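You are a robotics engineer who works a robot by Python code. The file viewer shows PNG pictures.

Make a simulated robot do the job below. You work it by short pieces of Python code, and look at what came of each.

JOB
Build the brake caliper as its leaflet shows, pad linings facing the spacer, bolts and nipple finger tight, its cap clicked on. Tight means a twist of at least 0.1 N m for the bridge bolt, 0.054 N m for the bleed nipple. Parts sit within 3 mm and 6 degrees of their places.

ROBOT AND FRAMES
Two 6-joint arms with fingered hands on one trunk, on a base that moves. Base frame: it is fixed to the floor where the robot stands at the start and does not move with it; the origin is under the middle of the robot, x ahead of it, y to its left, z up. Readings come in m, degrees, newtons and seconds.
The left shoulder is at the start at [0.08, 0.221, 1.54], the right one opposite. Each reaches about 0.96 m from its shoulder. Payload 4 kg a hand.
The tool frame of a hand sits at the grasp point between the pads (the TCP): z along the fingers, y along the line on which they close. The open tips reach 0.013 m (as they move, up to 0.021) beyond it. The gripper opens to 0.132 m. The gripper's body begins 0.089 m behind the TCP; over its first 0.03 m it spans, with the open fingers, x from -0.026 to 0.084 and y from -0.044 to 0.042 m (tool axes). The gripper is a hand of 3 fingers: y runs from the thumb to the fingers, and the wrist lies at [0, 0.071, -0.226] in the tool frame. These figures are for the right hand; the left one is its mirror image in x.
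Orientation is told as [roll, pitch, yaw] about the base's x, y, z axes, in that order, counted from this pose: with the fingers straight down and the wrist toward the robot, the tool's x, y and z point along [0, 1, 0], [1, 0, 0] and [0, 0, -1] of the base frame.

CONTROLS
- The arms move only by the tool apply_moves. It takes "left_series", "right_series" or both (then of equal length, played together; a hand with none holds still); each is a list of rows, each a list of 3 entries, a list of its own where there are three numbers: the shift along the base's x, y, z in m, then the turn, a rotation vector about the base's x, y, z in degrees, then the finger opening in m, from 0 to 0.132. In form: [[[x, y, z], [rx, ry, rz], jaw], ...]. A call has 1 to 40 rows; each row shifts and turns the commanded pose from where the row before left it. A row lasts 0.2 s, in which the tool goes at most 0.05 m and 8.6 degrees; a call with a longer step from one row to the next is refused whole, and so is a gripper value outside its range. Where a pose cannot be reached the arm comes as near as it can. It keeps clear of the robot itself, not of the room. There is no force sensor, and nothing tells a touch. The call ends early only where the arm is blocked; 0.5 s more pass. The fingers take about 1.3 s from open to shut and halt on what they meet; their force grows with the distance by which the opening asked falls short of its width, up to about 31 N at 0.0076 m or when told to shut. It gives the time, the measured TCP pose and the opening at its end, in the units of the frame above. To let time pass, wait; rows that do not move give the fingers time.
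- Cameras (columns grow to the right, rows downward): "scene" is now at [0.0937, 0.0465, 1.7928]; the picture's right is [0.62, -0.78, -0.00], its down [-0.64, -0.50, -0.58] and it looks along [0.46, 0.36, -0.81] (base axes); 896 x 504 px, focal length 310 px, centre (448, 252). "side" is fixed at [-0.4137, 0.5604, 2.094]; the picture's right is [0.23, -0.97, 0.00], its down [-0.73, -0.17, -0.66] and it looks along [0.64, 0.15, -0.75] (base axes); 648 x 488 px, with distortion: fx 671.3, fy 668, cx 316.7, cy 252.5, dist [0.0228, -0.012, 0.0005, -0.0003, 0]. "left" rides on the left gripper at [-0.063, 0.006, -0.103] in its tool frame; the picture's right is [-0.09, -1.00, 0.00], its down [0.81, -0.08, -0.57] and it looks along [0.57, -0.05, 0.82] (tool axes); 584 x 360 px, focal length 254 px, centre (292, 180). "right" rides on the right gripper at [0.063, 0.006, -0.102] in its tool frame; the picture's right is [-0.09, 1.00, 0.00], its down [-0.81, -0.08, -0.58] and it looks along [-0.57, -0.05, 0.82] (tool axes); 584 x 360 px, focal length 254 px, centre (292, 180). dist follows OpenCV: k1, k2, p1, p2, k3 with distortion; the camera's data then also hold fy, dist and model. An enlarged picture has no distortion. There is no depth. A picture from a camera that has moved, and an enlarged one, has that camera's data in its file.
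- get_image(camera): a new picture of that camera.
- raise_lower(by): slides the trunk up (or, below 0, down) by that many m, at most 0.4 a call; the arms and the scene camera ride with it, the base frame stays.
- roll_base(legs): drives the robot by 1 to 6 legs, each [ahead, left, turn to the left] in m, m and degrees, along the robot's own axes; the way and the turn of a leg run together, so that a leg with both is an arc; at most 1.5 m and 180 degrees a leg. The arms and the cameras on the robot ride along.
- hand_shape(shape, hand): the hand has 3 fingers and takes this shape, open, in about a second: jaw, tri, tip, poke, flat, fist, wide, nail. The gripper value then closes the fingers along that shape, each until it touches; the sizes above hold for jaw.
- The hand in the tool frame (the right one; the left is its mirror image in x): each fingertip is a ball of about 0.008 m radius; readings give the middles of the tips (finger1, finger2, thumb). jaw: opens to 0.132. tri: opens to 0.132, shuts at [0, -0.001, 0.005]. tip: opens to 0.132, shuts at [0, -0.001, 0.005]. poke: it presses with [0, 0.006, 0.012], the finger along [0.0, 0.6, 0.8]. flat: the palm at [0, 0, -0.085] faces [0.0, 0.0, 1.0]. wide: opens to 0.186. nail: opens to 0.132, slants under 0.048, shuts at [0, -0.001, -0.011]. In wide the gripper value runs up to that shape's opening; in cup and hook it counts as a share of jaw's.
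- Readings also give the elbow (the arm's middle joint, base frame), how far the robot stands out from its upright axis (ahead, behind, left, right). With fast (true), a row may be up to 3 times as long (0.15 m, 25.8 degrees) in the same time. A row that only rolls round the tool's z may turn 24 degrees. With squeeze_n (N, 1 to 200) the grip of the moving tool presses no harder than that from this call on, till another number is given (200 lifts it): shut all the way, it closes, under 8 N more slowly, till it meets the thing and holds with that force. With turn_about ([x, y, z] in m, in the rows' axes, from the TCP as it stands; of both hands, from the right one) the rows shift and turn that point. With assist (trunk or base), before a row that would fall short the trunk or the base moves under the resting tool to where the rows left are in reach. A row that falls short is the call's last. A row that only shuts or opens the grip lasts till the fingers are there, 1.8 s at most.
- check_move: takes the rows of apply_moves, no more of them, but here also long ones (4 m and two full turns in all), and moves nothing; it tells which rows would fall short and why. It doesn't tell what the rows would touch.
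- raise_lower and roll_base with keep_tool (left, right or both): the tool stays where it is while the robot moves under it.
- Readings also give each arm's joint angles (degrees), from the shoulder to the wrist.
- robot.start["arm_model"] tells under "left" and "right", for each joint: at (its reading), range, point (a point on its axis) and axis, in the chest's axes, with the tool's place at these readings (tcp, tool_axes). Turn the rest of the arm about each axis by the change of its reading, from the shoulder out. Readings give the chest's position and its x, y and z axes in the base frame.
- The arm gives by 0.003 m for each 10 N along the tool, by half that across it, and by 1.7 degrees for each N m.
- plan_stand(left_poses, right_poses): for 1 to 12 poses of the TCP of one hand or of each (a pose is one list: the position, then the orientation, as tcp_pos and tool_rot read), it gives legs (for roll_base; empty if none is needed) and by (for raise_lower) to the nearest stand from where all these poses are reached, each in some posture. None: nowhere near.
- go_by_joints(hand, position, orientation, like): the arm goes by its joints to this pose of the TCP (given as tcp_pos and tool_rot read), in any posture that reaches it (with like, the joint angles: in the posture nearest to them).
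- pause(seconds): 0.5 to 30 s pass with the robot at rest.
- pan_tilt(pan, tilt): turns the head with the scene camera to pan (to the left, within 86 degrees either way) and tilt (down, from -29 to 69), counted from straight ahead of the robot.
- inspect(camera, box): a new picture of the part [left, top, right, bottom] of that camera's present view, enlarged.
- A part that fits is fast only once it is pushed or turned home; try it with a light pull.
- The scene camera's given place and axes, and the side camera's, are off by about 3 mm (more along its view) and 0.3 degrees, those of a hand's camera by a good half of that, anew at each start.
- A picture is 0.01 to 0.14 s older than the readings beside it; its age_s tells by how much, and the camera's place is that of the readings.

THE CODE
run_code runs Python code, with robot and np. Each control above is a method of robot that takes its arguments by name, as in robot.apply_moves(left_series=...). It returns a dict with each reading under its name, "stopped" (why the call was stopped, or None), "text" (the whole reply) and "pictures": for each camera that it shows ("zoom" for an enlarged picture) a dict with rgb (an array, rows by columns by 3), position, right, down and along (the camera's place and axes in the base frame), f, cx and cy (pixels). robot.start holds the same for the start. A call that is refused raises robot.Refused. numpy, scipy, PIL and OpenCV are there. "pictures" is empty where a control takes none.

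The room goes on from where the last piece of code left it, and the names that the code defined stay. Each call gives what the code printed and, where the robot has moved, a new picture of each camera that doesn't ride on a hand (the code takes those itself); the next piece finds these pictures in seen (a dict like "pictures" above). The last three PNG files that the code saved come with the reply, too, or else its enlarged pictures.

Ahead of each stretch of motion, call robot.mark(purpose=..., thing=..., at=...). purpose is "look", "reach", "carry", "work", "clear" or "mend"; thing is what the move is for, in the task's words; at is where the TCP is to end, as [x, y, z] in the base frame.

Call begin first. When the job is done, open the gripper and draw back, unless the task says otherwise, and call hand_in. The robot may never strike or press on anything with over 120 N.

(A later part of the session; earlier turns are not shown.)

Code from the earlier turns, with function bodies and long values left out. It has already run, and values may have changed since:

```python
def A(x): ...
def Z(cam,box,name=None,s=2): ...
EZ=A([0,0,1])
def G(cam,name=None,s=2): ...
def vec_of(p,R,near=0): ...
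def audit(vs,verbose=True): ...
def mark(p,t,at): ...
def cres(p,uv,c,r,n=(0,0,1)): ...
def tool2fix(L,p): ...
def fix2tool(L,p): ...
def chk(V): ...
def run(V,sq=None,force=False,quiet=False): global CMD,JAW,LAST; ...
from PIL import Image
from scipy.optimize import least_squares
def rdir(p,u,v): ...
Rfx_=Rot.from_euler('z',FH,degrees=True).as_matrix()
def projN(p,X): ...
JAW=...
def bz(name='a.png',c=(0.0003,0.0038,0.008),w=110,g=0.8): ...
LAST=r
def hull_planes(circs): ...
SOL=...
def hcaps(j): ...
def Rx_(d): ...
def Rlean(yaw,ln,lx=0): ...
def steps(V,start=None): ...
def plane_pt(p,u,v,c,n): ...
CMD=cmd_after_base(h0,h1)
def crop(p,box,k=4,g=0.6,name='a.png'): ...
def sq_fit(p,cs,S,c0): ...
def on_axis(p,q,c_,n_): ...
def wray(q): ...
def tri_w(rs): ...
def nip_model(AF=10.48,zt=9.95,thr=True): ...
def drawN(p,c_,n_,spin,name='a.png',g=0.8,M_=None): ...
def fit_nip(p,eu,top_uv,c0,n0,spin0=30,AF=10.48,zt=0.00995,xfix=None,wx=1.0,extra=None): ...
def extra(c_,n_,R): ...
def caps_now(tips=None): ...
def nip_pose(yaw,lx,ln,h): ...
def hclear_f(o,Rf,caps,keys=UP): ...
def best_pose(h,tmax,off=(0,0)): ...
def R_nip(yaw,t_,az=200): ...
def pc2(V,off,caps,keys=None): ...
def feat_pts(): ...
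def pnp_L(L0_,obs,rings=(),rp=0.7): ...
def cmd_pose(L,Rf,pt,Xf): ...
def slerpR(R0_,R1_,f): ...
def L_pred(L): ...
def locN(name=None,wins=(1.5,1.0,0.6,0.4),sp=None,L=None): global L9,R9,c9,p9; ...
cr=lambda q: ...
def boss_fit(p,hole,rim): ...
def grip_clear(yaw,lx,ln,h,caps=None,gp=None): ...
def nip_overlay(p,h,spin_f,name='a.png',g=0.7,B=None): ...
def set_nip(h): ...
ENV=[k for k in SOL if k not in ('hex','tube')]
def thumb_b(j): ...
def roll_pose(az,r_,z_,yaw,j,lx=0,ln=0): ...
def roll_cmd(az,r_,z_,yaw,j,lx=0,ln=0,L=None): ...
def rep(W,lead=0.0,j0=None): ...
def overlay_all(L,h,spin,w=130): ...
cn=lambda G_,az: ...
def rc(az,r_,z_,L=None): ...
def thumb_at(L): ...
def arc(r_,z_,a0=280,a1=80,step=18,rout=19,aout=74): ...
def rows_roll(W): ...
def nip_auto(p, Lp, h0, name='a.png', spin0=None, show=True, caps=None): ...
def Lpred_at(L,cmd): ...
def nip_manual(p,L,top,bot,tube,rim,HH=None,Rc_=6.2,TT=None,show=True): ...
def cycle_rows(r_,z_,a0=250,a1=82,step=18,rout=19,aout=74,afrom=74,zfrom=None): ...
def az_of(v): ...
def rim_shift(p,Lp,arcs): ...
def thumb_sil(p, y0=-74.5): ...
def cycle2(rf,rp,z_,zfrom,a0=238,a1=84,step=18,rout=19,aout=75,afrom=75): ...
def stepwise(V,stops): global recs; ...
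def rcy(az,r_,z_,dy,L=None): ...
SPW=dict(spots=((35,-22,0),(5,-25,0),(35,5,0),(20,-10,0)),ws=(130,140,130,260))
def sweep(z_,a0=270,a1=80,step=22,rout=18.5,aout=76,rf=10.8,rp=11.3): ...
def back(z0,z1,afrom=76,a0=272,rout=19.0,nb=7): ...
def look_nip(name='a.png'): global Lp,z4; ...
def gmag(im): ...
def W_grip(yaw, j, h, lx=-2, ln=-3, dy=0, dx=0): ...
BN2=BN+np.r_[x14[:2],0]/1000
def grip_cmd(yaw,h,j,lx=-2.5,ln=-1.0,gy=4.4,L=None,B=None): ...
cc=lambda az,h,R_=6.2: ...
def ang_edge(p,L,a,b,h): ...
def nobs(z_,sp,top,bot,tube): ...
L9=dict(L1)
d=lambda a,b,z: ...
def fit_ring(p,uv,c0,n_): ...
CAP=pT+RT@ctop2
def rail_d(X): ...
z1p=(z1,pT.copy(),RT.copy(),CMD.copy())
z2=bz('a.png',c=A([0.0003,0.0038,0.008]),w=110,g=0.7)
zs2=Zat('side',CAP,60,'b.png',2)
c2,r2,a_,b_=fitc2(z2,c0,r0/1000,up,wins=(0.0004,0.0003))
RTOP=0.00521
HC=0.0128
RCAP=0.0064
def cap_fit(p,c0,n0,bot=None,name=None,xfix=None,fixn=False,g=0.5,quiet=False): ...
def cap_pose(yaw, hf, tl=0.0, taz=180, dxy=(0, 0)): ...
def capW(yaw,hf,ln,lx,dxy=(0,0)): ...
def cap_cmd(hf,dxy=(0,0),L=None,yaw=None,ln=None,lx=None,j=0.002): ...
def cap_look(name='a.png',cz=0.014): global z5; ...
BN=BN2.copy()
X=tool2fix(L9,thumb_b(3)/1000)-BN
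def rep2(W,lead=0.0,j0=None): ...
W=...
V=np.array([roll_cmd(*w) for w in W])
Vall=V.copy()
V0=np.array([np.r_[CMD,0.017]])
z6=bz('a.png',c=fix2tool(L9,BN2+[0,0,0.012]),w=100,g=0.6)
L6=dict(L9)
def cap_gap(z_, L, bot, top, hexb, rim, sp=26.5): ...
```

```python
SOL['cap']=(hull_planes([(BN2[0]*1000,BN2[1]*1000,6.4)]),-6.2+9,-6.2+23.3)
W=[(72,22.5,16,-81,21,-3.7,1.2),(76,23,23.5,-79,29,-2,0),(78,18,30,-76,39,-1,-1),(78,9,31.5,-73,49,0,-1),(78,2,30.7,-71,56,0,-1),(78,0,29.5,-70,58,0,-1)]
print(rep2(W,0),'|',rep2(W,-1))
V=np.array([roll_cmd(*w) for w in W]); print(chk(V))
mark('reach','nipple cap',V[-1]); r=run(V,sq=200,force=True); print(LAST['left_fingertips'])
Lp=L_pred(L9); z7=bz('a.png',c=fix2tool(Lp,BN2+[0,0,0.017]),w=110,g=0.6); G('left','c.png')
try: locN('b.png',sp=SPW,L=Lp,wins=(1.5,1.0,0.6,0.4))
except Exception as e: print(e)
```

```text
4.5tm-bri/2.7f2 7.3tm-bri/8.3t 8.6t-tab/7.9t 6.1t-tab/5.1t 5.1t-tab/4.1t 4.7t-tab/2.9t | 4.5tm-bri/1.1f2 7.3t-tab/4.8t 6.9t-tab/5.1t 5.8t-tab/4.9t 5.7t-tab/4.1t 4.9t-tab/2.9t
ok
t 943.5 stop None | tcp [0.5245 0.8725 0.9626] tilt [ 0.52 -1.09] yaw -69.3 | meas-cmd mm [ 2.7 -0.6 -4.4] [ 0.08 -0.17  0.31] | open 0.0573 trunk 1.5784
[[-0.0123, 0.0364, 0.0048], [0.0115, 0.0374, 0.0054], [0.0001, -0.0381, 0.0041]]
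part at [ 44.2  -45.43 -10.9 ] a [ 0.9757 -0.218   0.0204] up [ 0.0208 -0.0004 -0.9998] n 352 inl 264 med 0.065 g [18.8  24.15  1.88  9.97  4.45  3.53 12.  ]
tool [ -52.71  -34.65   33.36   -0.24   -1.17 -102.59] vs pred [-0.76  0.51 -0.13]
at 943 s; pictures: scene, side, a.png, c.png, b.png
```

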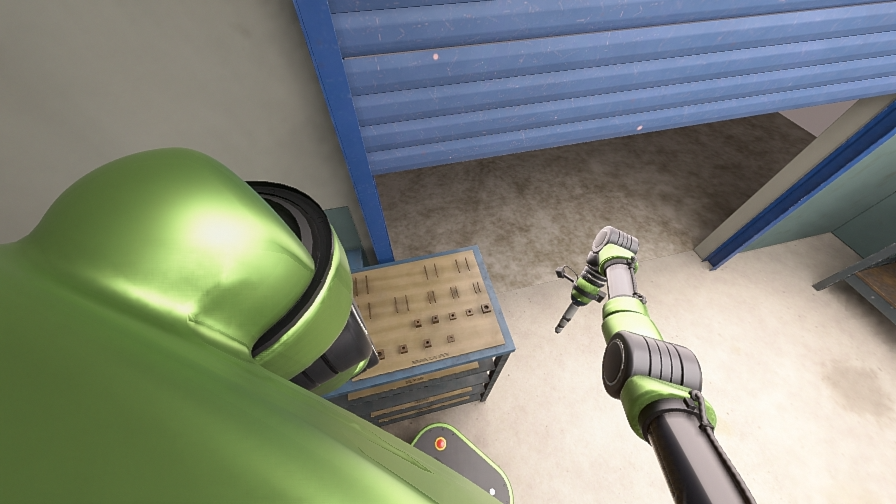

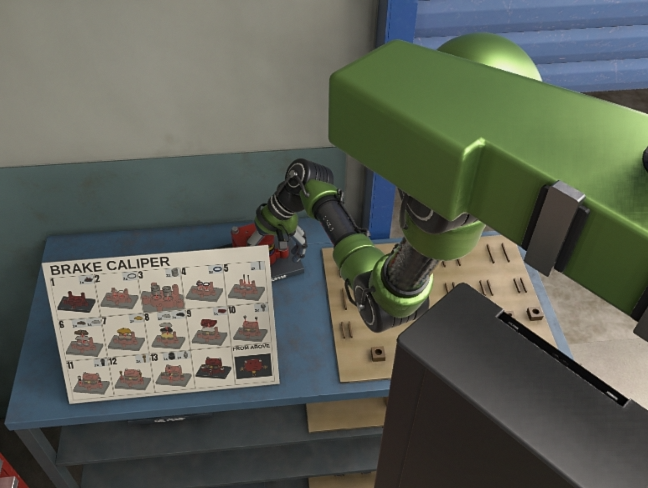

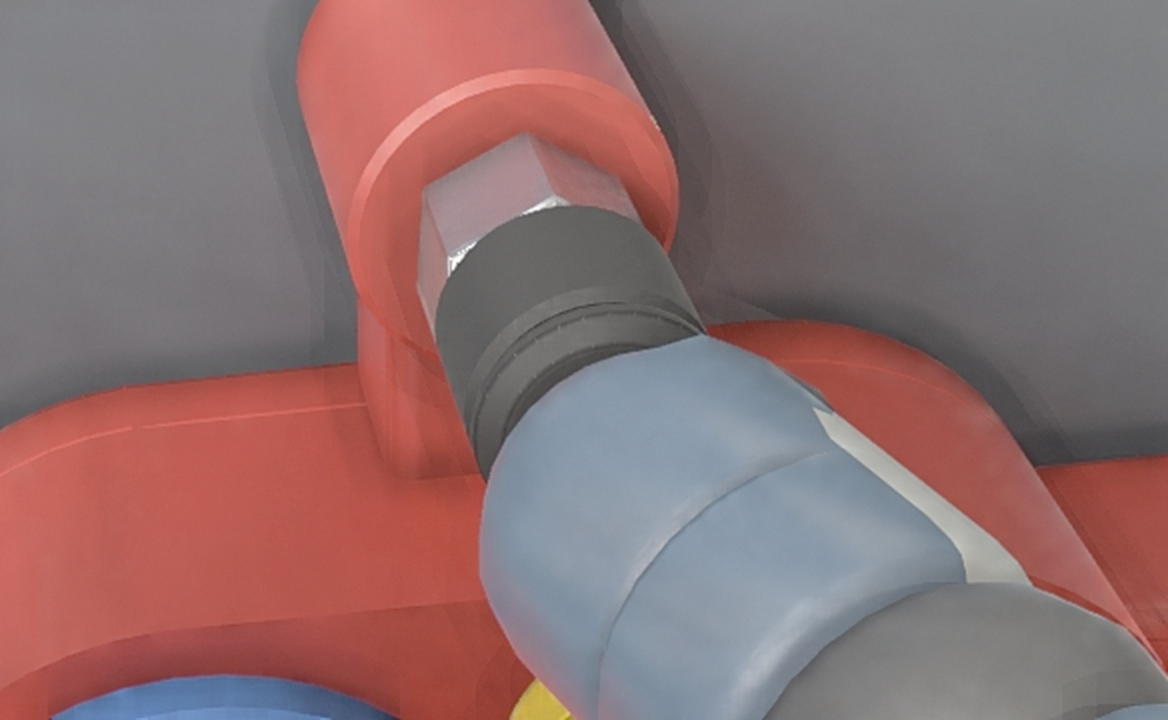

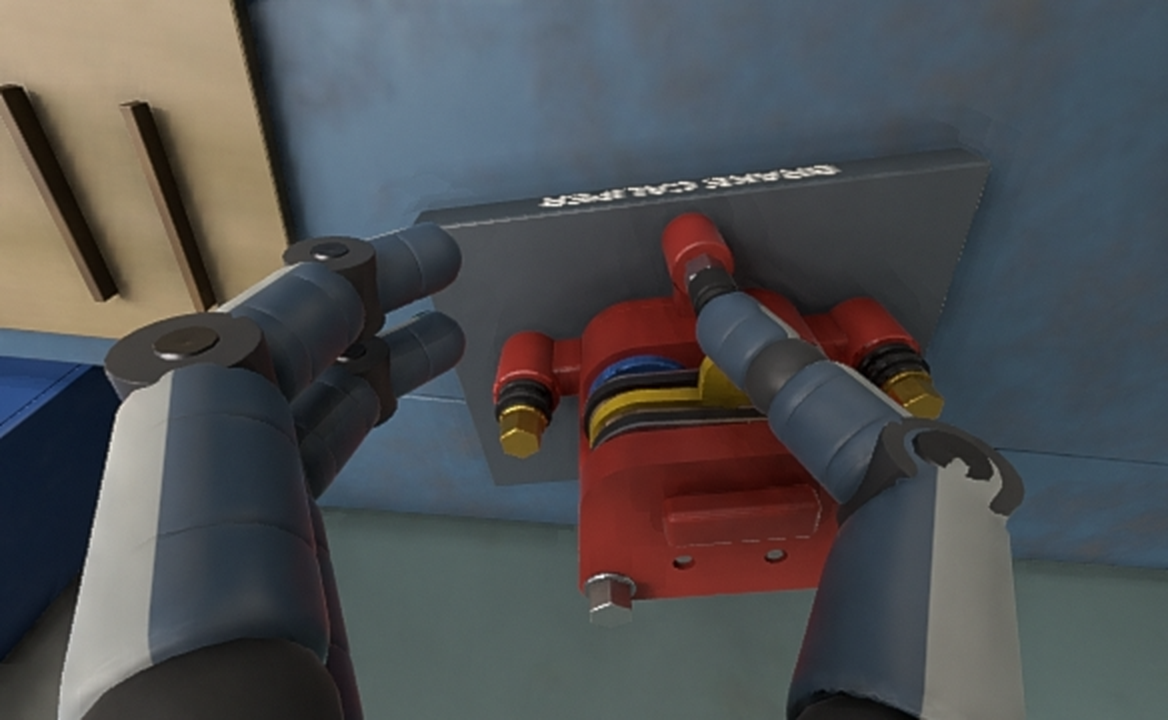

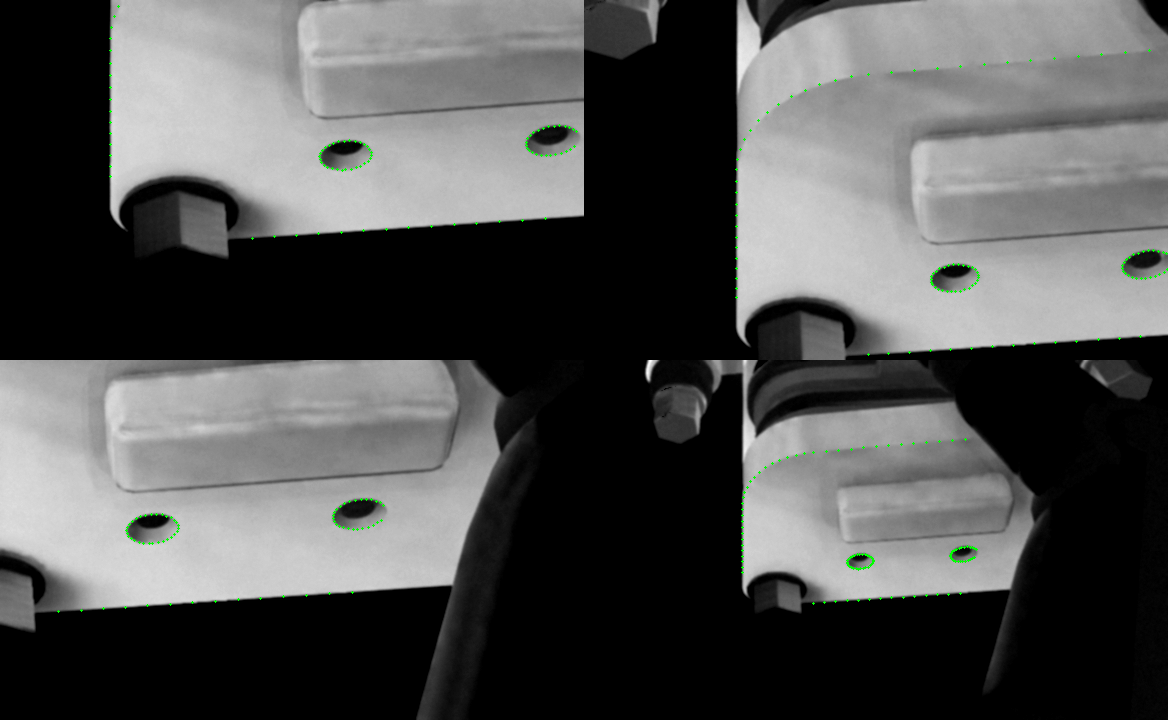

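```python
X=tool2fix(L9,A(LAST['left_fingertips'][2])+[0.0004,0.0013,0])-BN2; print('thumb',(X*1000).round(2))
g7=cap_gap(z7,L9,[(437,320),(445,283),(470,248),(510,221),(560,207),(600,208),(640,223),(663,250)],[(510,432),(530,398),(570,365),(620,349)],{150:(526,133),90:(619,176),210:(423,191),270:(417,284)},[(357,235),(375,180),(420,125),(480,92),(540,83),(600,97),(645,135),(668,190)])
Lpress=dict(L9)
V=np.array([roll_cmd(78,0,z_,-70,58,0,-1) for z_ in (27.5,25,22.3,19.8)]); print(chk(V),((V[:,:3]-CMD[:3])*1000).round(1))
mark('work','nipple cap',V[-1]); r=run(V,sq=200,force=True); print(LAST['left_fingertips'])
Lp=L_pred(Lpress); z8=bz('a.png',c=fix2tool(Lp,BN2+[0,0,0.017]),w=110,g=0.6)
```

```text
thumb [-0.57  0.57 35.49]
off [-0.13  0.24] foot h 10.51 top h 24.33 spin 26.7 rms 0.16
ok [[ 0.9 -0.  -1.9]
 [ 0.9 -0.  -4.4]
 [ 0.9 -0.  -7.1]
 [ 0.9 -0.  -9.6]]
t 944.6 stop None | tcp [0.5253 0.8738 0.959 ] tilt [ 1.36 -0.76] yaw -69.01 | meas-cmd mm [2.6 0.7 1.5] [ 1.01 -0.02  0.51] | open 0.0579 trunk 1.5799
[[-0.0123, 0.0364, 0.0048], [0.0115, 0.0374, 0.0054], [0.0001, -0.0381, 0.0041]]
at 945 s; pictures: scene, side, a.png
```

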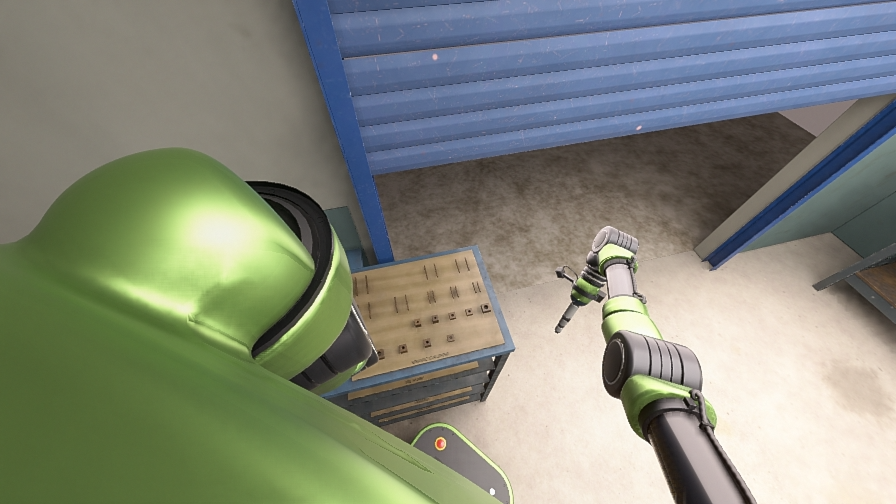

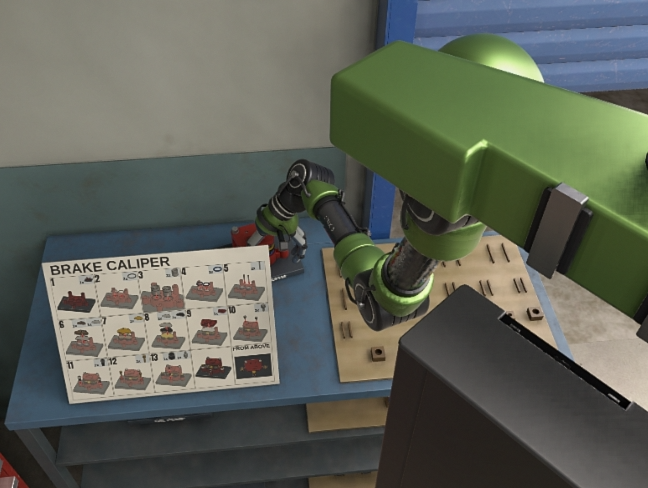

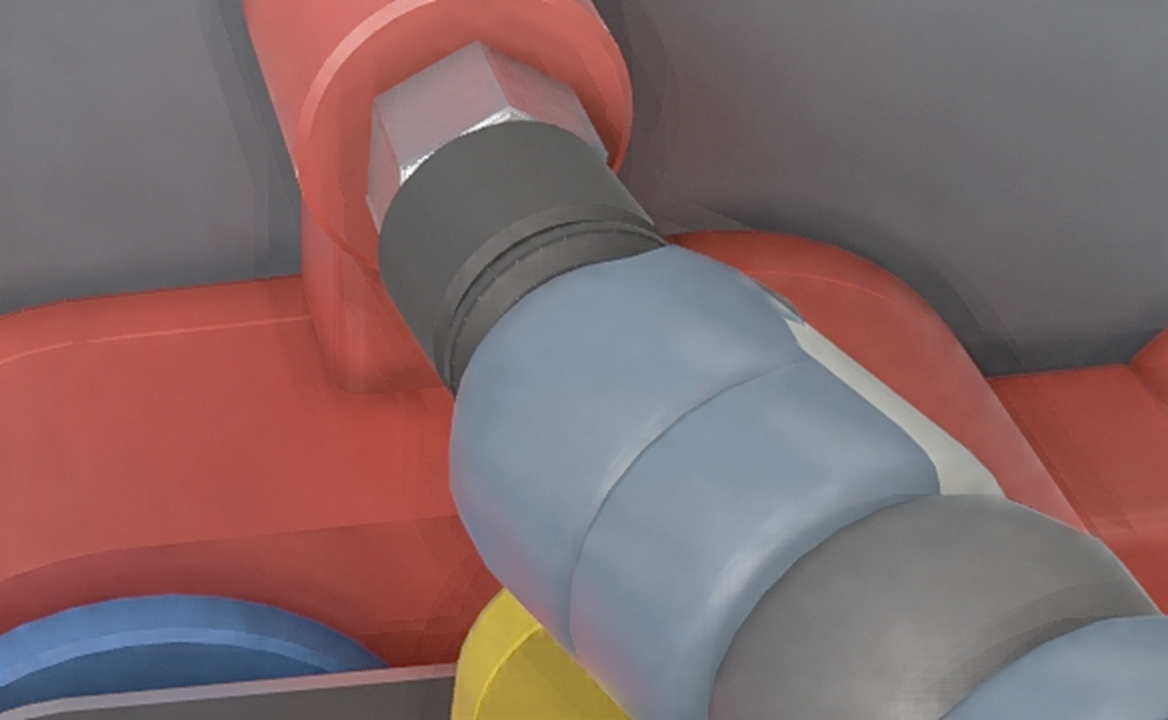

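```python
Lq=dict(Lp); Lq['p']=Lp['p']+A([0,0.001,0.0058]); 
try: locN(None,sp=SPW,L=Lq,wins=(2,1.5,1.0,0.6,0.4))
except Exception as e: print(e)
g8=cap_gap(z8,L9,[(379,245),(386,205),(410,172),(450,141),(500,123),(540,122),(580,137),(606,165)],[(480,342),(510,308),(550,282),(600,265)],{150:(476,42),90:(572,87),210:(373,100),270:(366,200)},[(307,146),(326,90),(370,35),(420,6),(560,8),(600,48),(622,100)])
crop(z7,(380,100,720,400),k=2,g=0.6,name='a.png'); crop(z8,(330,10,670,310),k=2,g=0.6,name='b.png')
a=np.array(Image.open('a.png')); b=np.array(Image.open('b.png')); Image.fromarray(np.hstack([a,b])).save('a.png')
Z('side',[153,357,197,393],'b.png',2); Z('side',[192,348,280,386],'c.png',2)
```

```text
part at [ 43.12 -44.51 -13.83] a [ 0.9746 -0.2227  0.0236] up [ 0.0222 -0.009  -0.9997] n 332 inl 211 med 0.087 g [18.8  24.15  1.88  9.97  4.45  3.53 12.  ]
tool [ -51.51  -33.63   30.01    0.22   -1.35 -102.87] vs pred [0.44 0.53 0.42]
off [0.19 0.41] foot h 10.58 top h 25.23 spin 25.7 rms 0.23
at 945 s; pictures: a.png, b.png, c.png
```

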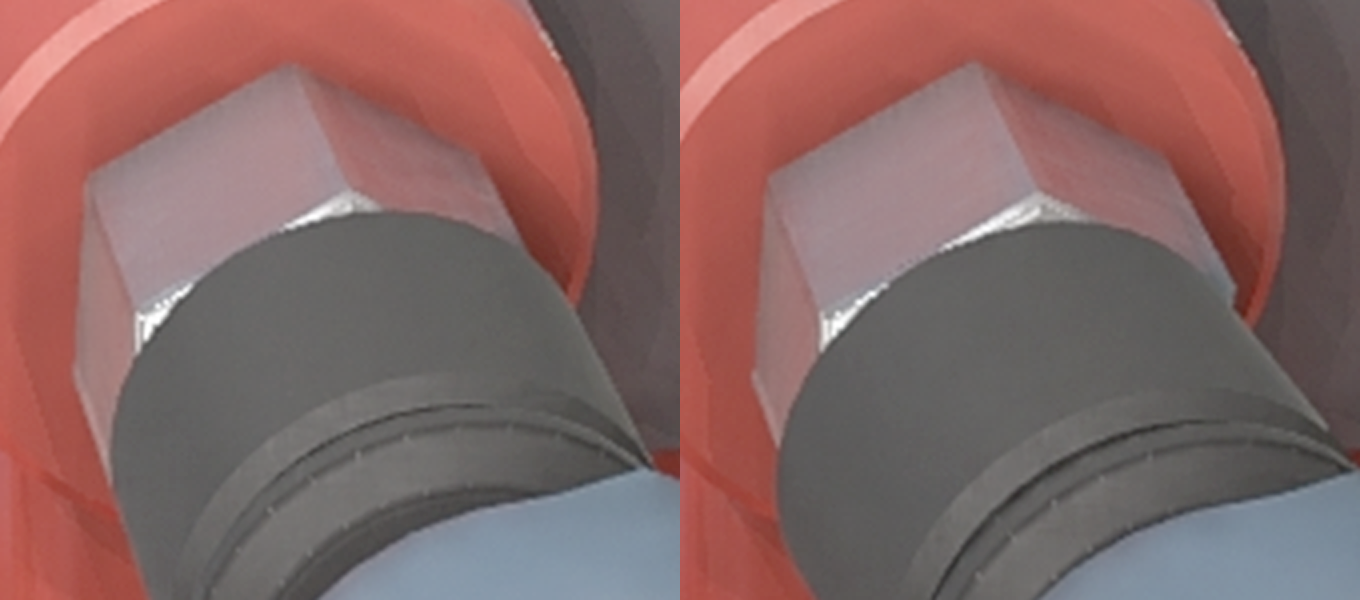

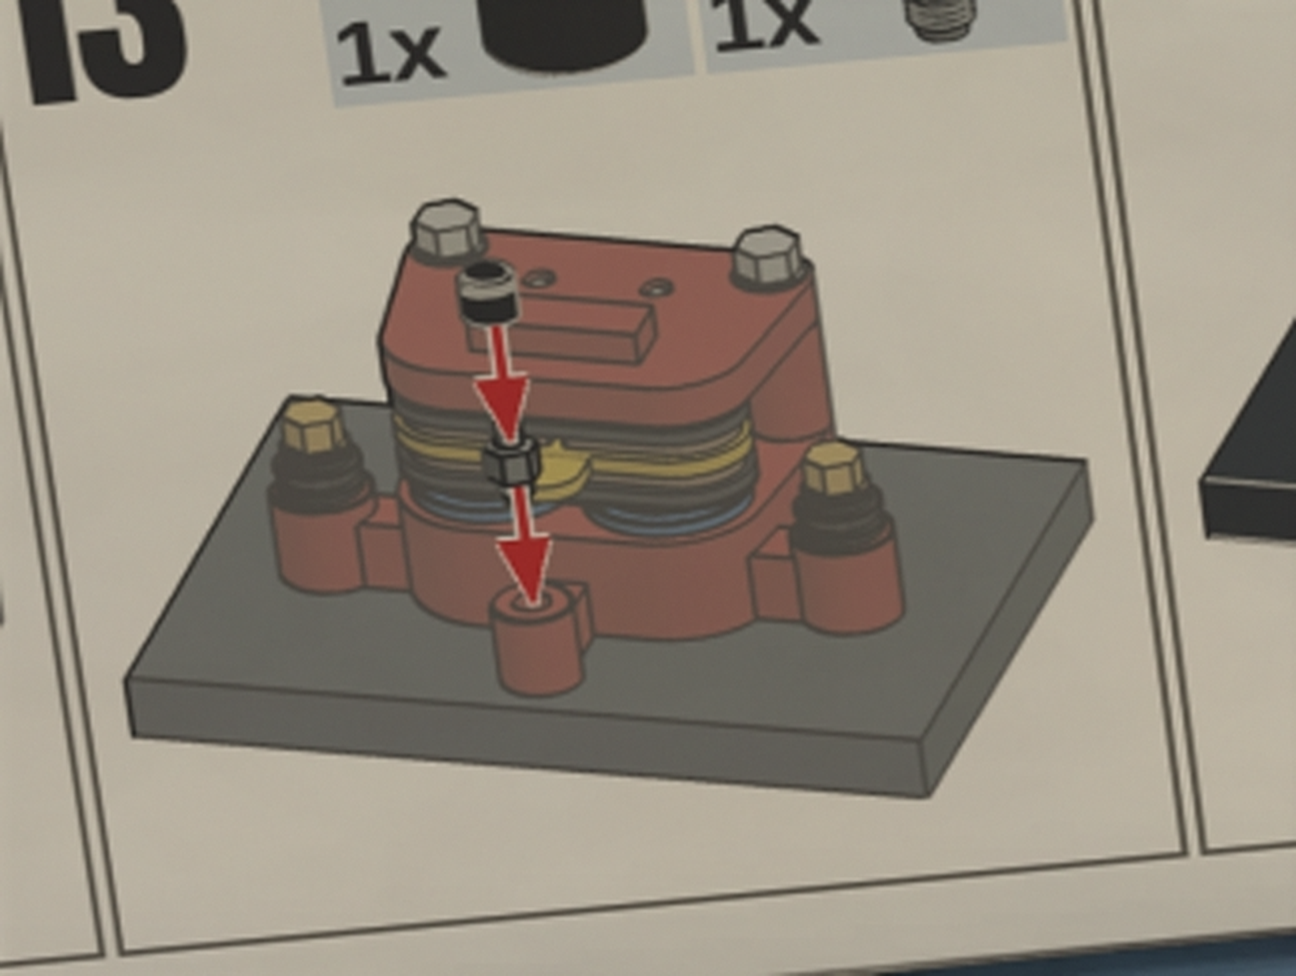

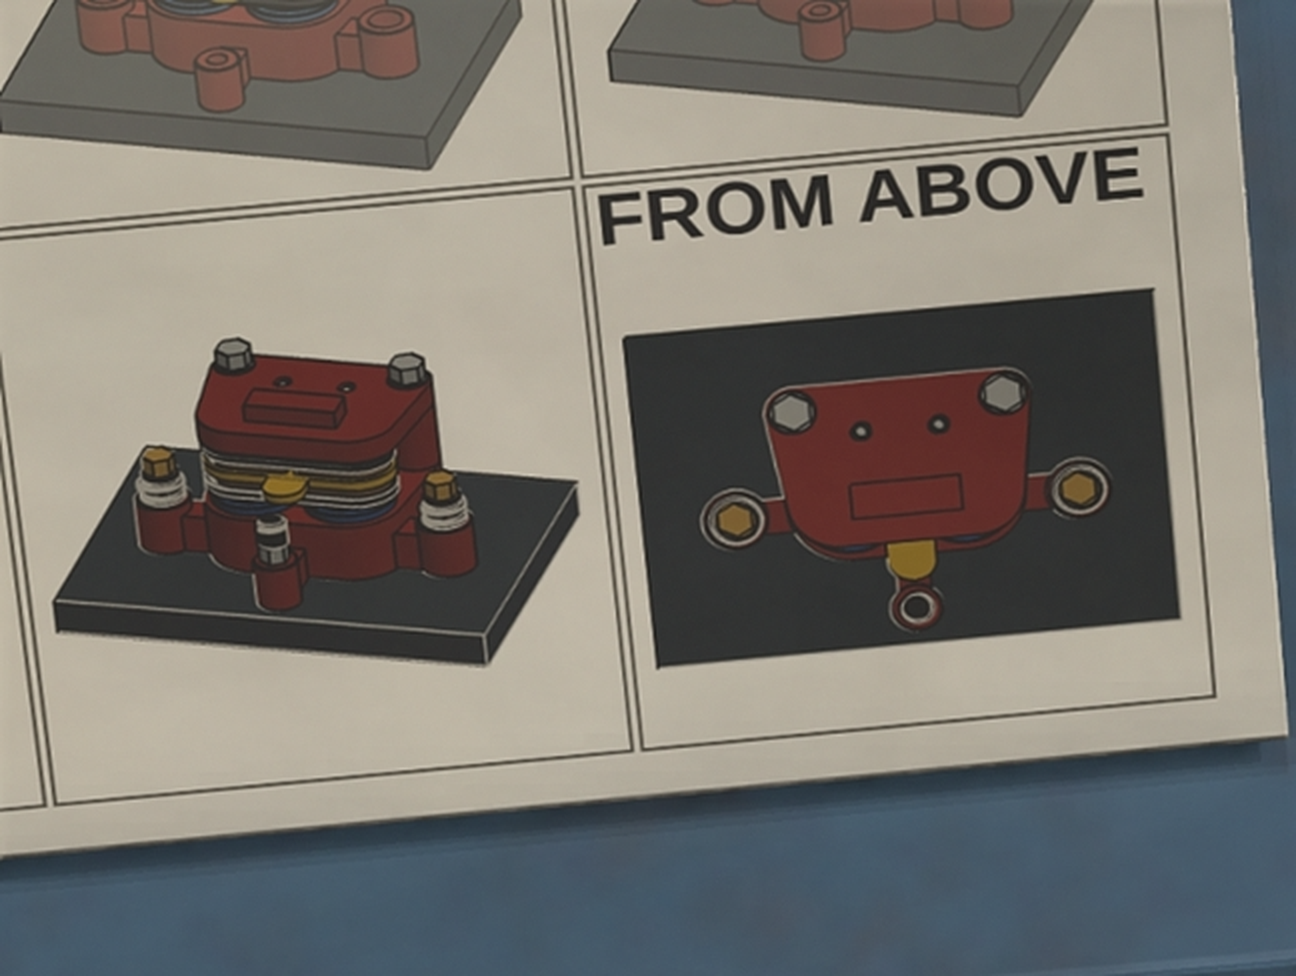

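```python
def cap_pose6(z_,L,bot,shoulder,hexb,rim,name=None,sp=26.5,hs=1.2):
    ne_=L['R'].T@EZ
    def un(x):
        d=np.r_[x[:2],0]/1000; n_=A([x[5],x[6],1.]); n_/=np.linalg.norm(n_); return d,BN2+d+x[2:5]/1000,n_
    def res(x):
        d,c,n_=un(x); out=list(cres(z_,np.array(rim,float),fix2tool(L,BN2+d),0.0089,ne_)*1e3); nt=L['R'].T@n_
        for a,q in hexb.items(): out+=list((tool2fix(L,plane_pt(z_,*q,fix2tool(L,BN2+[0,0,0.0007]),ne_))-cc(a+sp,0.7)-d)[:2]*1e3)
        out+=list(cres(z_,np.array(bot,float),fix2tool(L,c),RCAP,nt)*1e3*2)+list(cres(z_,np.array(shoulder,float),fix2tool(L,c+n_*(HC-hs/1000)),RCAP,nt)*1e3*2)
        return np.r_[out,x[2]*0.05,(x[4]-10.2)*0.1]
    s=least_squares(res,[0,0,0,0,10,0,0],loss='soft_l1',f_scale=0.1); d,c,n_=un(s.x); print('off',s.x[:2].round(2),'foot',s.x[2:5].round(2),'tilt',np.degrees(n_[:2]).round(1),'rms %.2f'%np.sqrt(np.mean(s.fun**2)))
    return s.x
b7=[(437,320),(445,283),(470,248),(510,221),(560,207),(600,208),(640,223),(663,250)]; b8=[(379,245),(386,205),(410,172),(450,141),(500,123),(540,122),(580,137),(606,165)]
s7=[(380+x/2,100+y/2) for x,y in ((218,590),(270,512),(358,456),(408,438),(480,423),(566,432),(630,458))]; s8=[(330+(x-680)/2,10+y/2) for x,y in ((975,577),(1030,518),(1100,472),(1170,448),(1240,442),(1305,450))]
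cap_pose6(z7,Lpress,b7,s7,{150:(526,133),90:(619,176),210:(423,191),270:(417,284)},[(357,235),(375,180),(420,125),(480,92),(540,83),(600,97),(645,135),(668,190)])
cap_pose6(z8,L9,b8,s8,{150:(476,42),90:(572,87),210:(373,100),270:(366,200)},[(307,146),(326,90),(370,35),(420,6),(560,8),(600,48),(622,100)])
print('thumb',((tool2fix(L9,A(LAST['left_fingertips'][2])+[0.0004,0.0013,0])-BN2)*1000).round(2))
```

```text
off [-0.07  0.07] foot [-0.65  0.13 11.44] tilt [0.6 1.2] rms 0.11
off [0.16 0.46] foot [-0.51 -0.57 11.35] tilt [1.9 8.1] rms 0.12
thumb [ 0.81  1.59 32.46]
at 945 s; pictures: none, as the robot has not moved
```

```python
def nud(*ds,j=None): return np.array([np.r_[CMD[:3]+Rfx_@A(d_)/1000,CMD[3:],JAW if j is None else j] for d_ in ds])
V=nud((-0.4,-1.0,0),(-0.7,-2.0,0)); mark('work','nipple cap',V[-1]); L_=dict(L9); r=run(V,sq=200,force=True); print(LAST['left_fingertips'])
Lp=L_pred(L_); locN(None,sp=SPW,L=Lp,wins=(2,1.5,1.0,0.6,0.4)); z9=bz('a.png',c=fix2tool(L9,BN2+[0,0,0.012]),w=100,g=0.6)
print('thumb',((tool2fix(L9,A(LAST['left_fingertips'][2])+[0.0004,0.0013,0])-BN2)*1000).round(2))
```

```text
t 945.3 stop None | tcp [0.5254 0.8719 0.959 ] tilt [ 1.61 -0.56] yaw -69.01 | meas-cmd mm [2.2 0.9 1.5] [1.26 0.18 0.51] | open 0.0588 trunk 1.5798
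[[-0.0123, 0.0364, 0.0048], [0.0115, 0.0374, 0.0054], [-0.0005, -0.0391, 0.0039]]
part at [ 42.92 -45.   -13.46] a [ 0.9728 -0.2305  0.0243] up [ 0.0227 -0.0094 -0.9997] n 325 inl 201 med 0.086 g [18.8  24.15  1.88  9.97  4.45  3.53 12.  ]
tool [ -51.7   -33.73   30.34    0.23   -1.39 -103.33] vs pred [0.51 1.9  0.33]
thumb [ 0.56  2.52 33.  ]
at 945 s; pictures: scene, side, a.png
```

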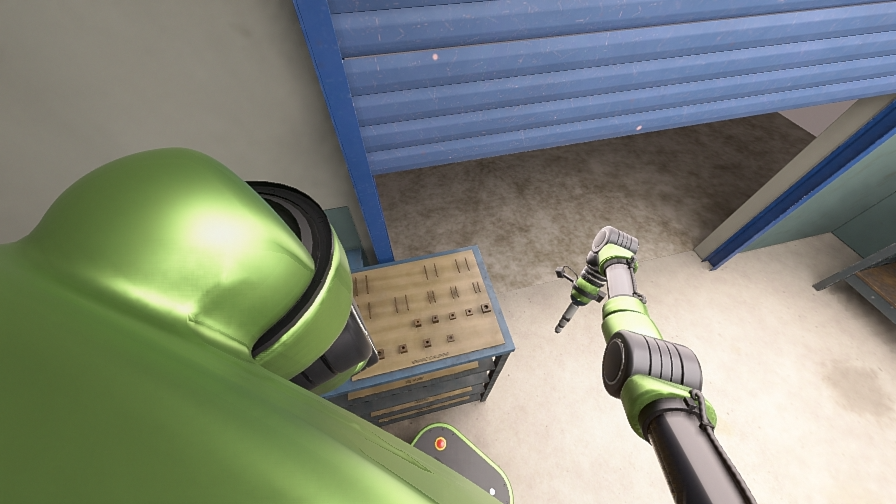

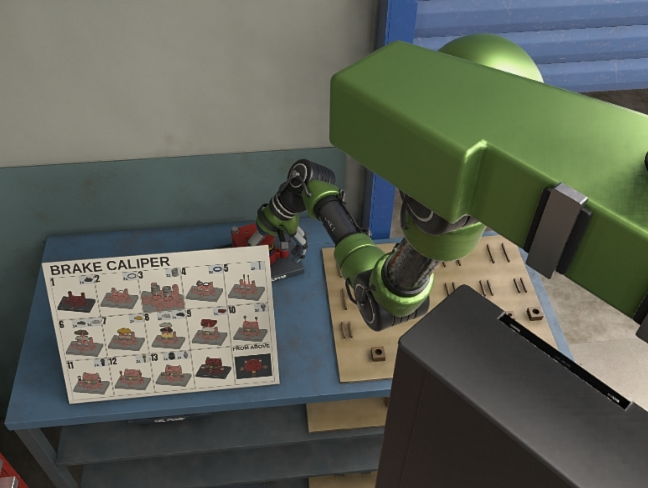

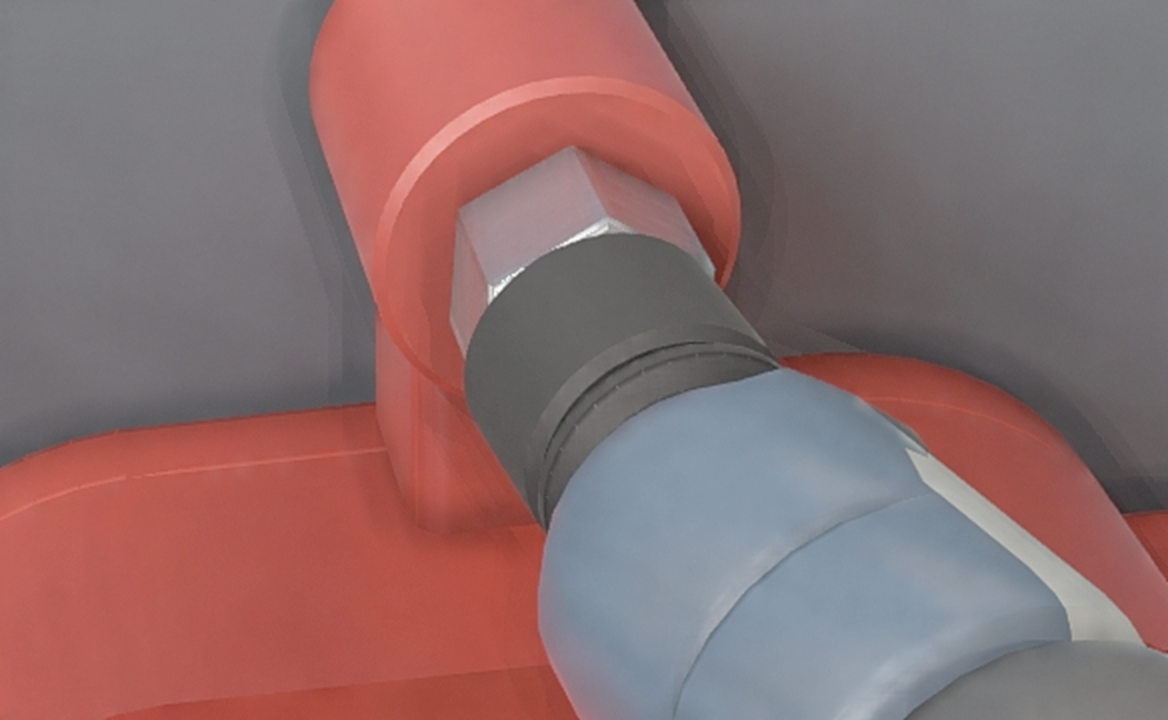

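```python
z1_,pT1,RT1,CMD1=z1p
# pose of the tool in the pair z2 / zs2 (hover round the cap at j=16)
R2=Rlean(-42,0,-4.2); p2=CAP-R2@c2
def tri_tool(qh,qs,zs_=zs2,zh=z2):
    sh_=A([649,463])-projN(zs_,CAP[None])[0]
    o1=A(zh['position']); d1=rdir(zh,*qh); o2=R2.T@(A(zs_['position'])-p2); d2=R2.T@rdir(zs_,*(A(qs)-sh_))
    X,e_=tri_w([(o1,d1),(o2,d2)]); return (X*1000-A([0.4,-15.7,4])).round(1),e_
print('corner',tri_tool((1030,208),(545,640))); print('white nail tip',tri_tool((1146,273),(503,622)))
for q in ((470,660),(485,665),(500,660)): print('dark nail',q,tri_tool((1150,256),q))
for nm,z_,j in (('z7',z7,58),('z9',z9,60)):
    c_=thumb_b(j)/1000; print(nm,'centre px',projN(z_,c_[None])[0].round())
for q in ((700,335),(835,412),(800,380),(815,408),(620,353),(540,395)):
    print(q,[((plane_pt(z7,*q,A([x,0,0])/1000,A([1.,0,0]))*1000-thumb_b(58))[1:].round(1).tolist()) for x in (0,-3,-6)])
crop(zs2,(380,440,640,700),k=3,g=0.7,name='a.png'); crop(z7,(460,280,1000,720),k=2,g=0.6,name='b.png')
zr=Z('right',[80,60,500,320],'c.png',2)
```

```text
corner (array([-8.9, -0.3,  5.6]), [np.float64(0.12), np.float64(0.12)])
white nail tip (array([-8.9, -4.7, -0.9]), [np.float64(0.63), np.float64(0.63)])
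dark nail (470, 660) (array([-5.4, -7. ,  8. ]), [np.float64(0.48), np.float64(0.48)])
dark nail (485, 665) (array([-6.8, -6.5,  6.7]), [np.float64(0.18), np.float64(0.18)])
dark nail (500, 660) (array([-8.4, -5.8,  4.1]), [np.float64(0.43), np.float64(0.43)])
z7 centre px [664. 558.]
z9 centre px [742. 614.]
(700, 335) [[-7.4, 23.1], [-5.1, 16.9], [-2.7, 10.7]]
(835, 412) [[-12.6, 15.4], [-10.0, 9.6], [-7.4, 3.8]]
(800, 380) [[-11.7, 18.7], [-9.1, 12.8], [-6.6, 6.8]]
(815, 408) [[-11.6, 15.7], [-9.1, 9.9], [-6.5, 4.0]]
(620, 353) [[-2.4, 20.1], [-0.2, 14.1], [1.9, 8.0]]
(540, 395) [[3.1, 14.6], [4.9, 8.8], [6.8, 3.1]]
at 945 s; pictures: a.png, b.png, c.png
```

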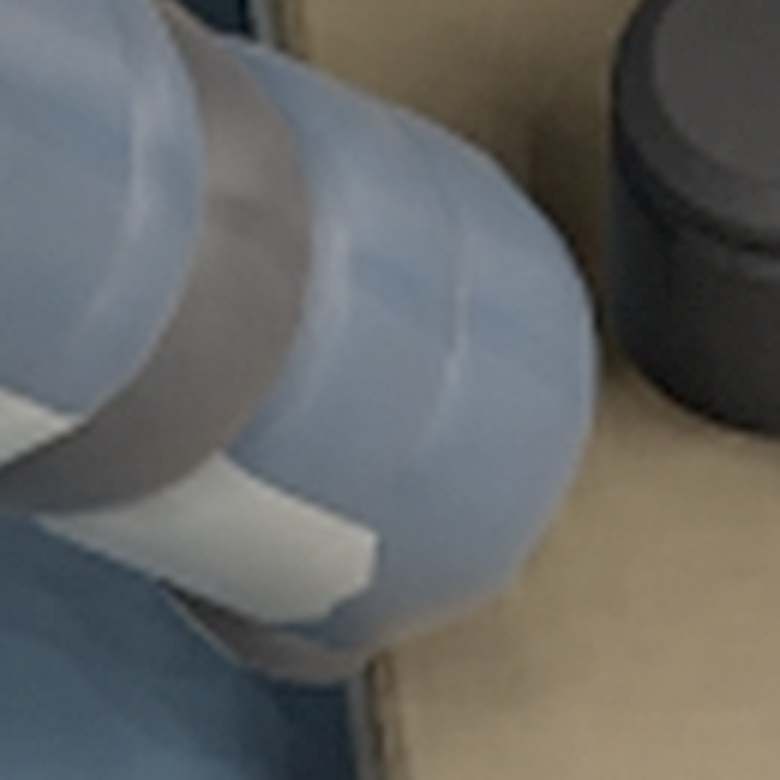

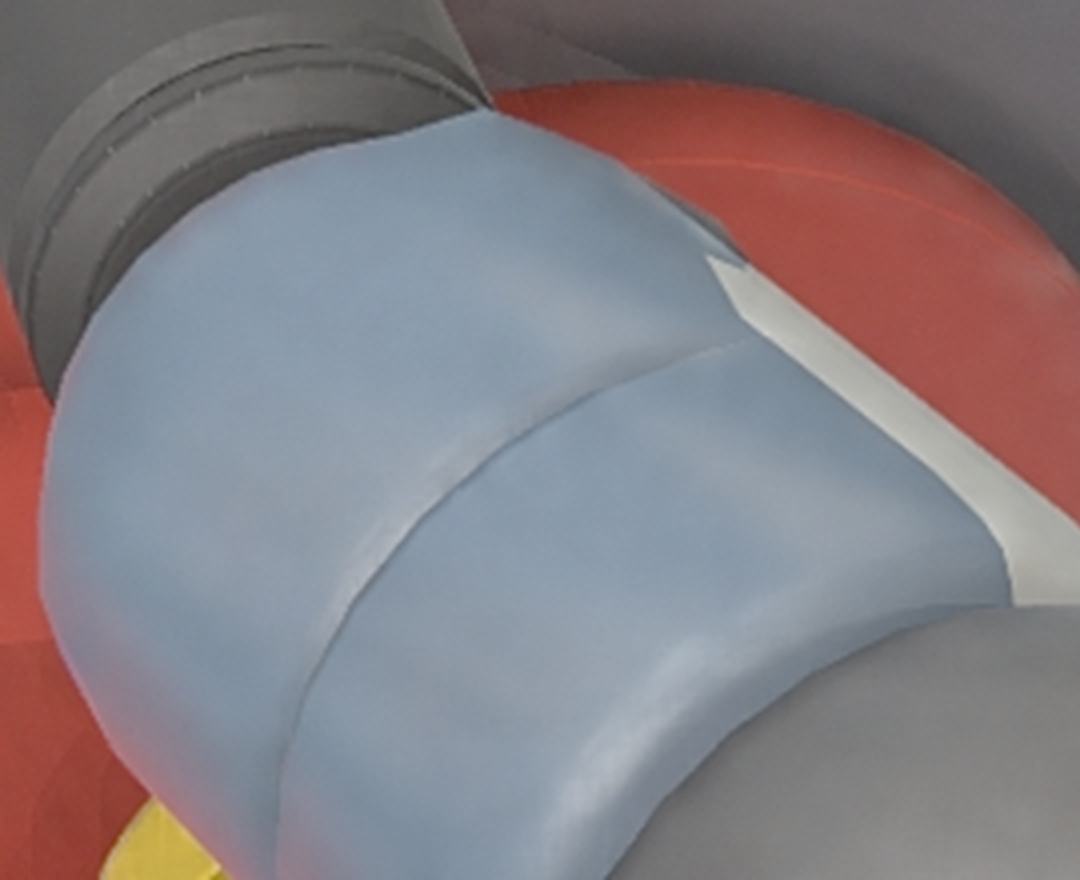

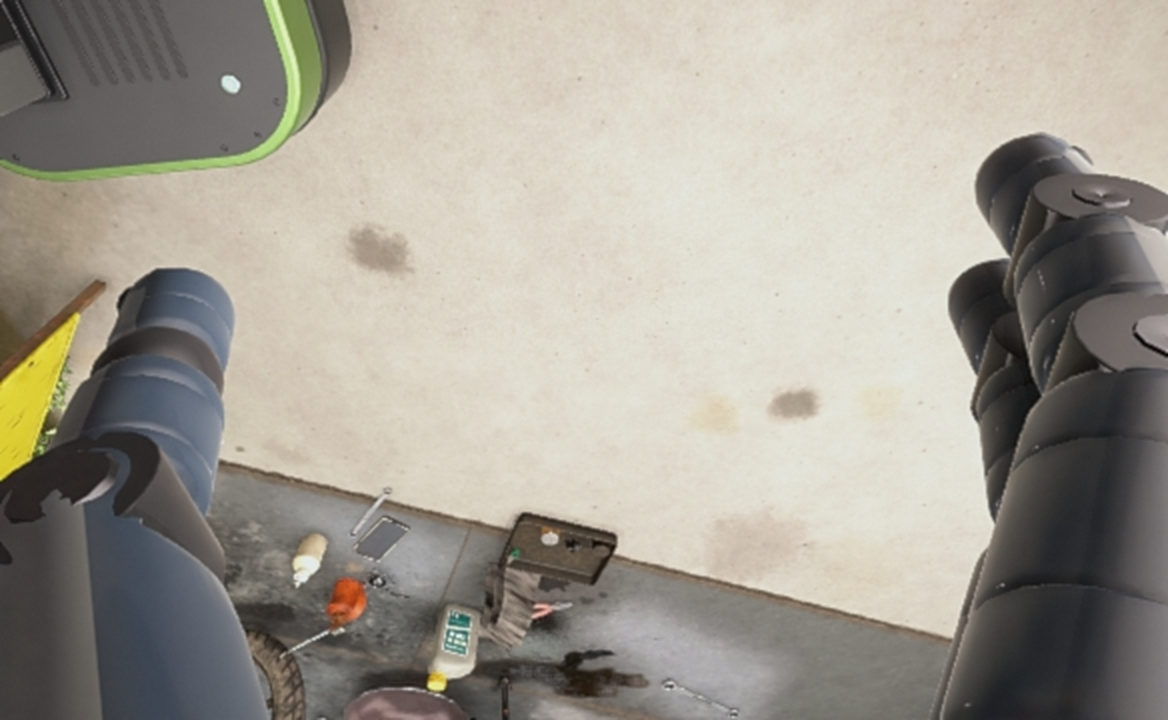

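```python
L9=dict(Lpress)
V=np.array([roll_cmd(258,r_,z_,-70,58,0,-1) for r_,z_ in ((1.5,23.0),(1.5,27.0),(2.8,28.8),(4.0,28.3))]); print(chk(V),((V[:,:3]-CMD[:3])*1000).round(1))
mark('mend','nipple cap',V[-1]); r=run(V,sq=200,force=True); print(LAST['left_fingertips'])
Lp=L_pred(Lpress); locN(None,sp=SPW,L=Lp,wins=(2,1.5,1.0,0.6,0.4)); z10=bz('a.png',c=fix2tool(L9,BN2+[0,0,0.012]),w=100,g=0.6); L10=dict(L9)
print('thumb',((tool2fix(L9,A(LAST['left_fingertips'][2])+[0.0004,0.0013,0])-BN2)*1000).round(2))
```

```text
ok [[ 0.   0.7  3.2]
 [ 0.   0.7  7.2]
 [ 0.5 -0.6  9. ]
 [ 0.9 -1.7  8.5]]
t 946.4 stop None | tcp [0.5286 0.8684 0.9627] tilt [ 0.36 -0.93] yaw -69.1 | meas-cmd mm [ 4.5 -0.9 -3.3] [ 0.01 -0.2   0.42] | open 0.0564 trunk 1.5791
[[-0.0123, 0.0364, 0.0048], [0.0115, 0.0374, 0.0054], [0.0005, -0.0367, 0.0037]]
part at [ 41.29 -48.41 -13.08] a [ 0.9684 -0.2481  0.0242] up [ 0.0283  0.0127 -0.9995] n 251 inl 177 med 0.071 g [18.8  24.15  1.88  9.97  4.45  3.53 12.  ]
tool [ -51.58  -36.82   31.57   -1.11   -1.39 -104.36] vs pred [ 1.2   2.25 -0.72]
thumb [ 1.71 -3.39 33.65]
at 947 s; pictures: scene, side, a.png
```

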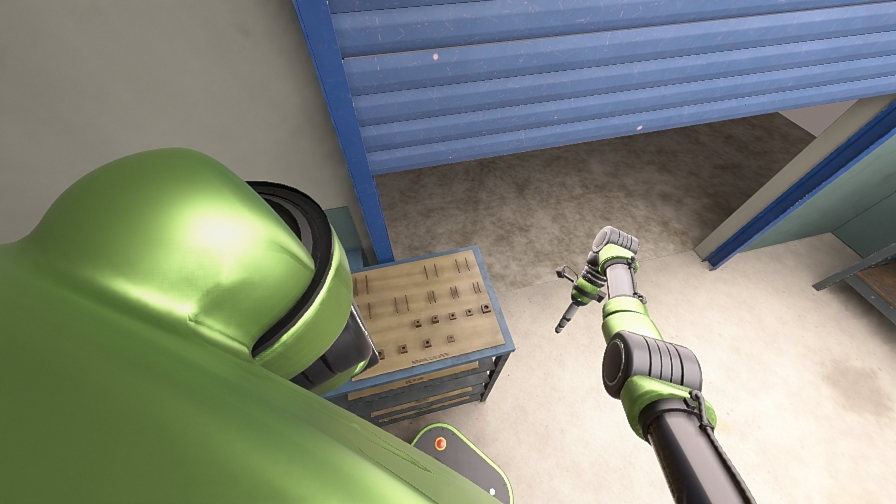

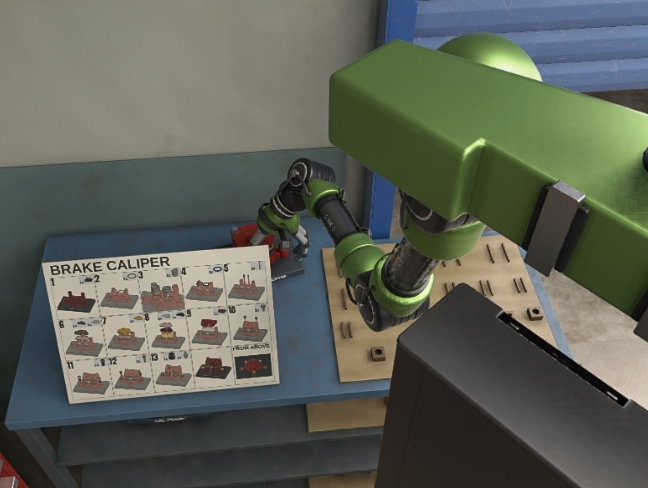

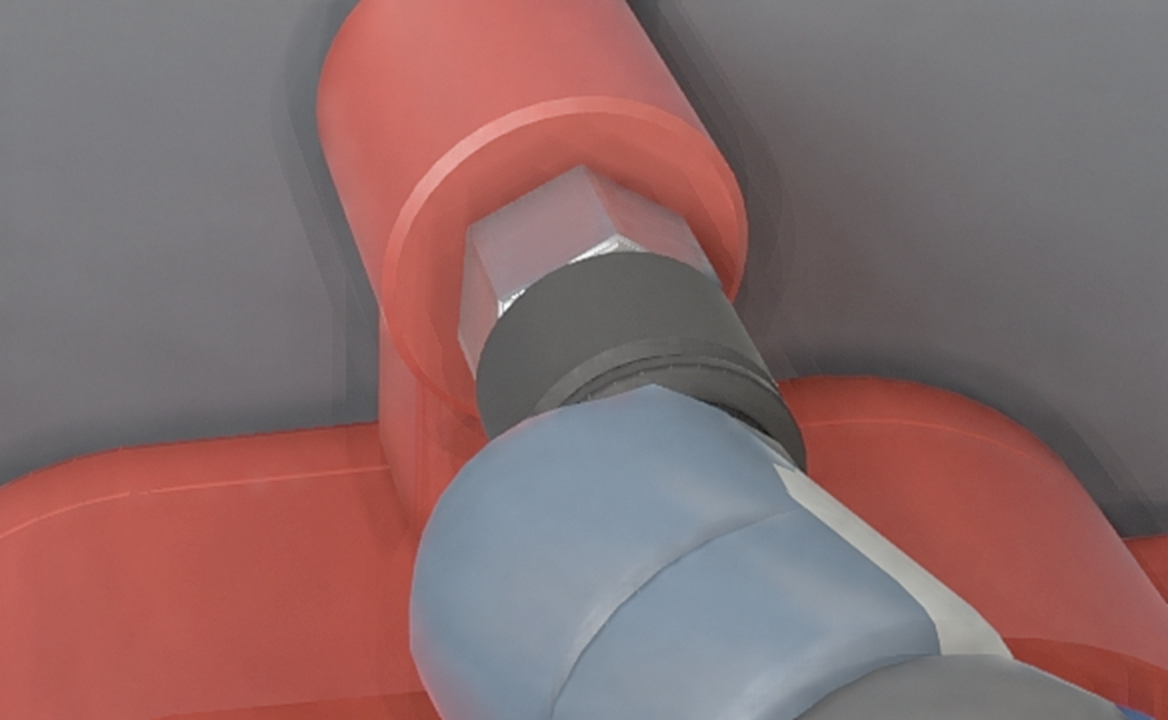

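```python
crop(z10,(440,130,840,500),k=3,g=0.6,name='a.png')
Lp=L_pred(Lpress); locN('b.png',sp=SPW,L=Lp,wins=(1.2,0.8,0.6,0.4)); print('thumb',((tool2fix(L9,A(LAST['left_fingertips'][2])+[0.0004,0.0013,0])-BN2)*1000).round(2))
```

```text
part at [ 41.3  -48.44 -13.09] a [ 0.9688 -0.2467  0.0245] up [ 0.0283  0.0118 -0.9995] n 250 inl 178 med 0.065 g [18.8  24.15  1.88  9.97  4.45  3.53 12.  ]
tool [ -51.54  -36.91   31.52   -1.06   -1.41 -104.28] vs pred [ 1.24  2.16 -0.77]
thumb [ 1.7  -3.47 33.63]
at 947 s; pictures: a.png, b.png
```

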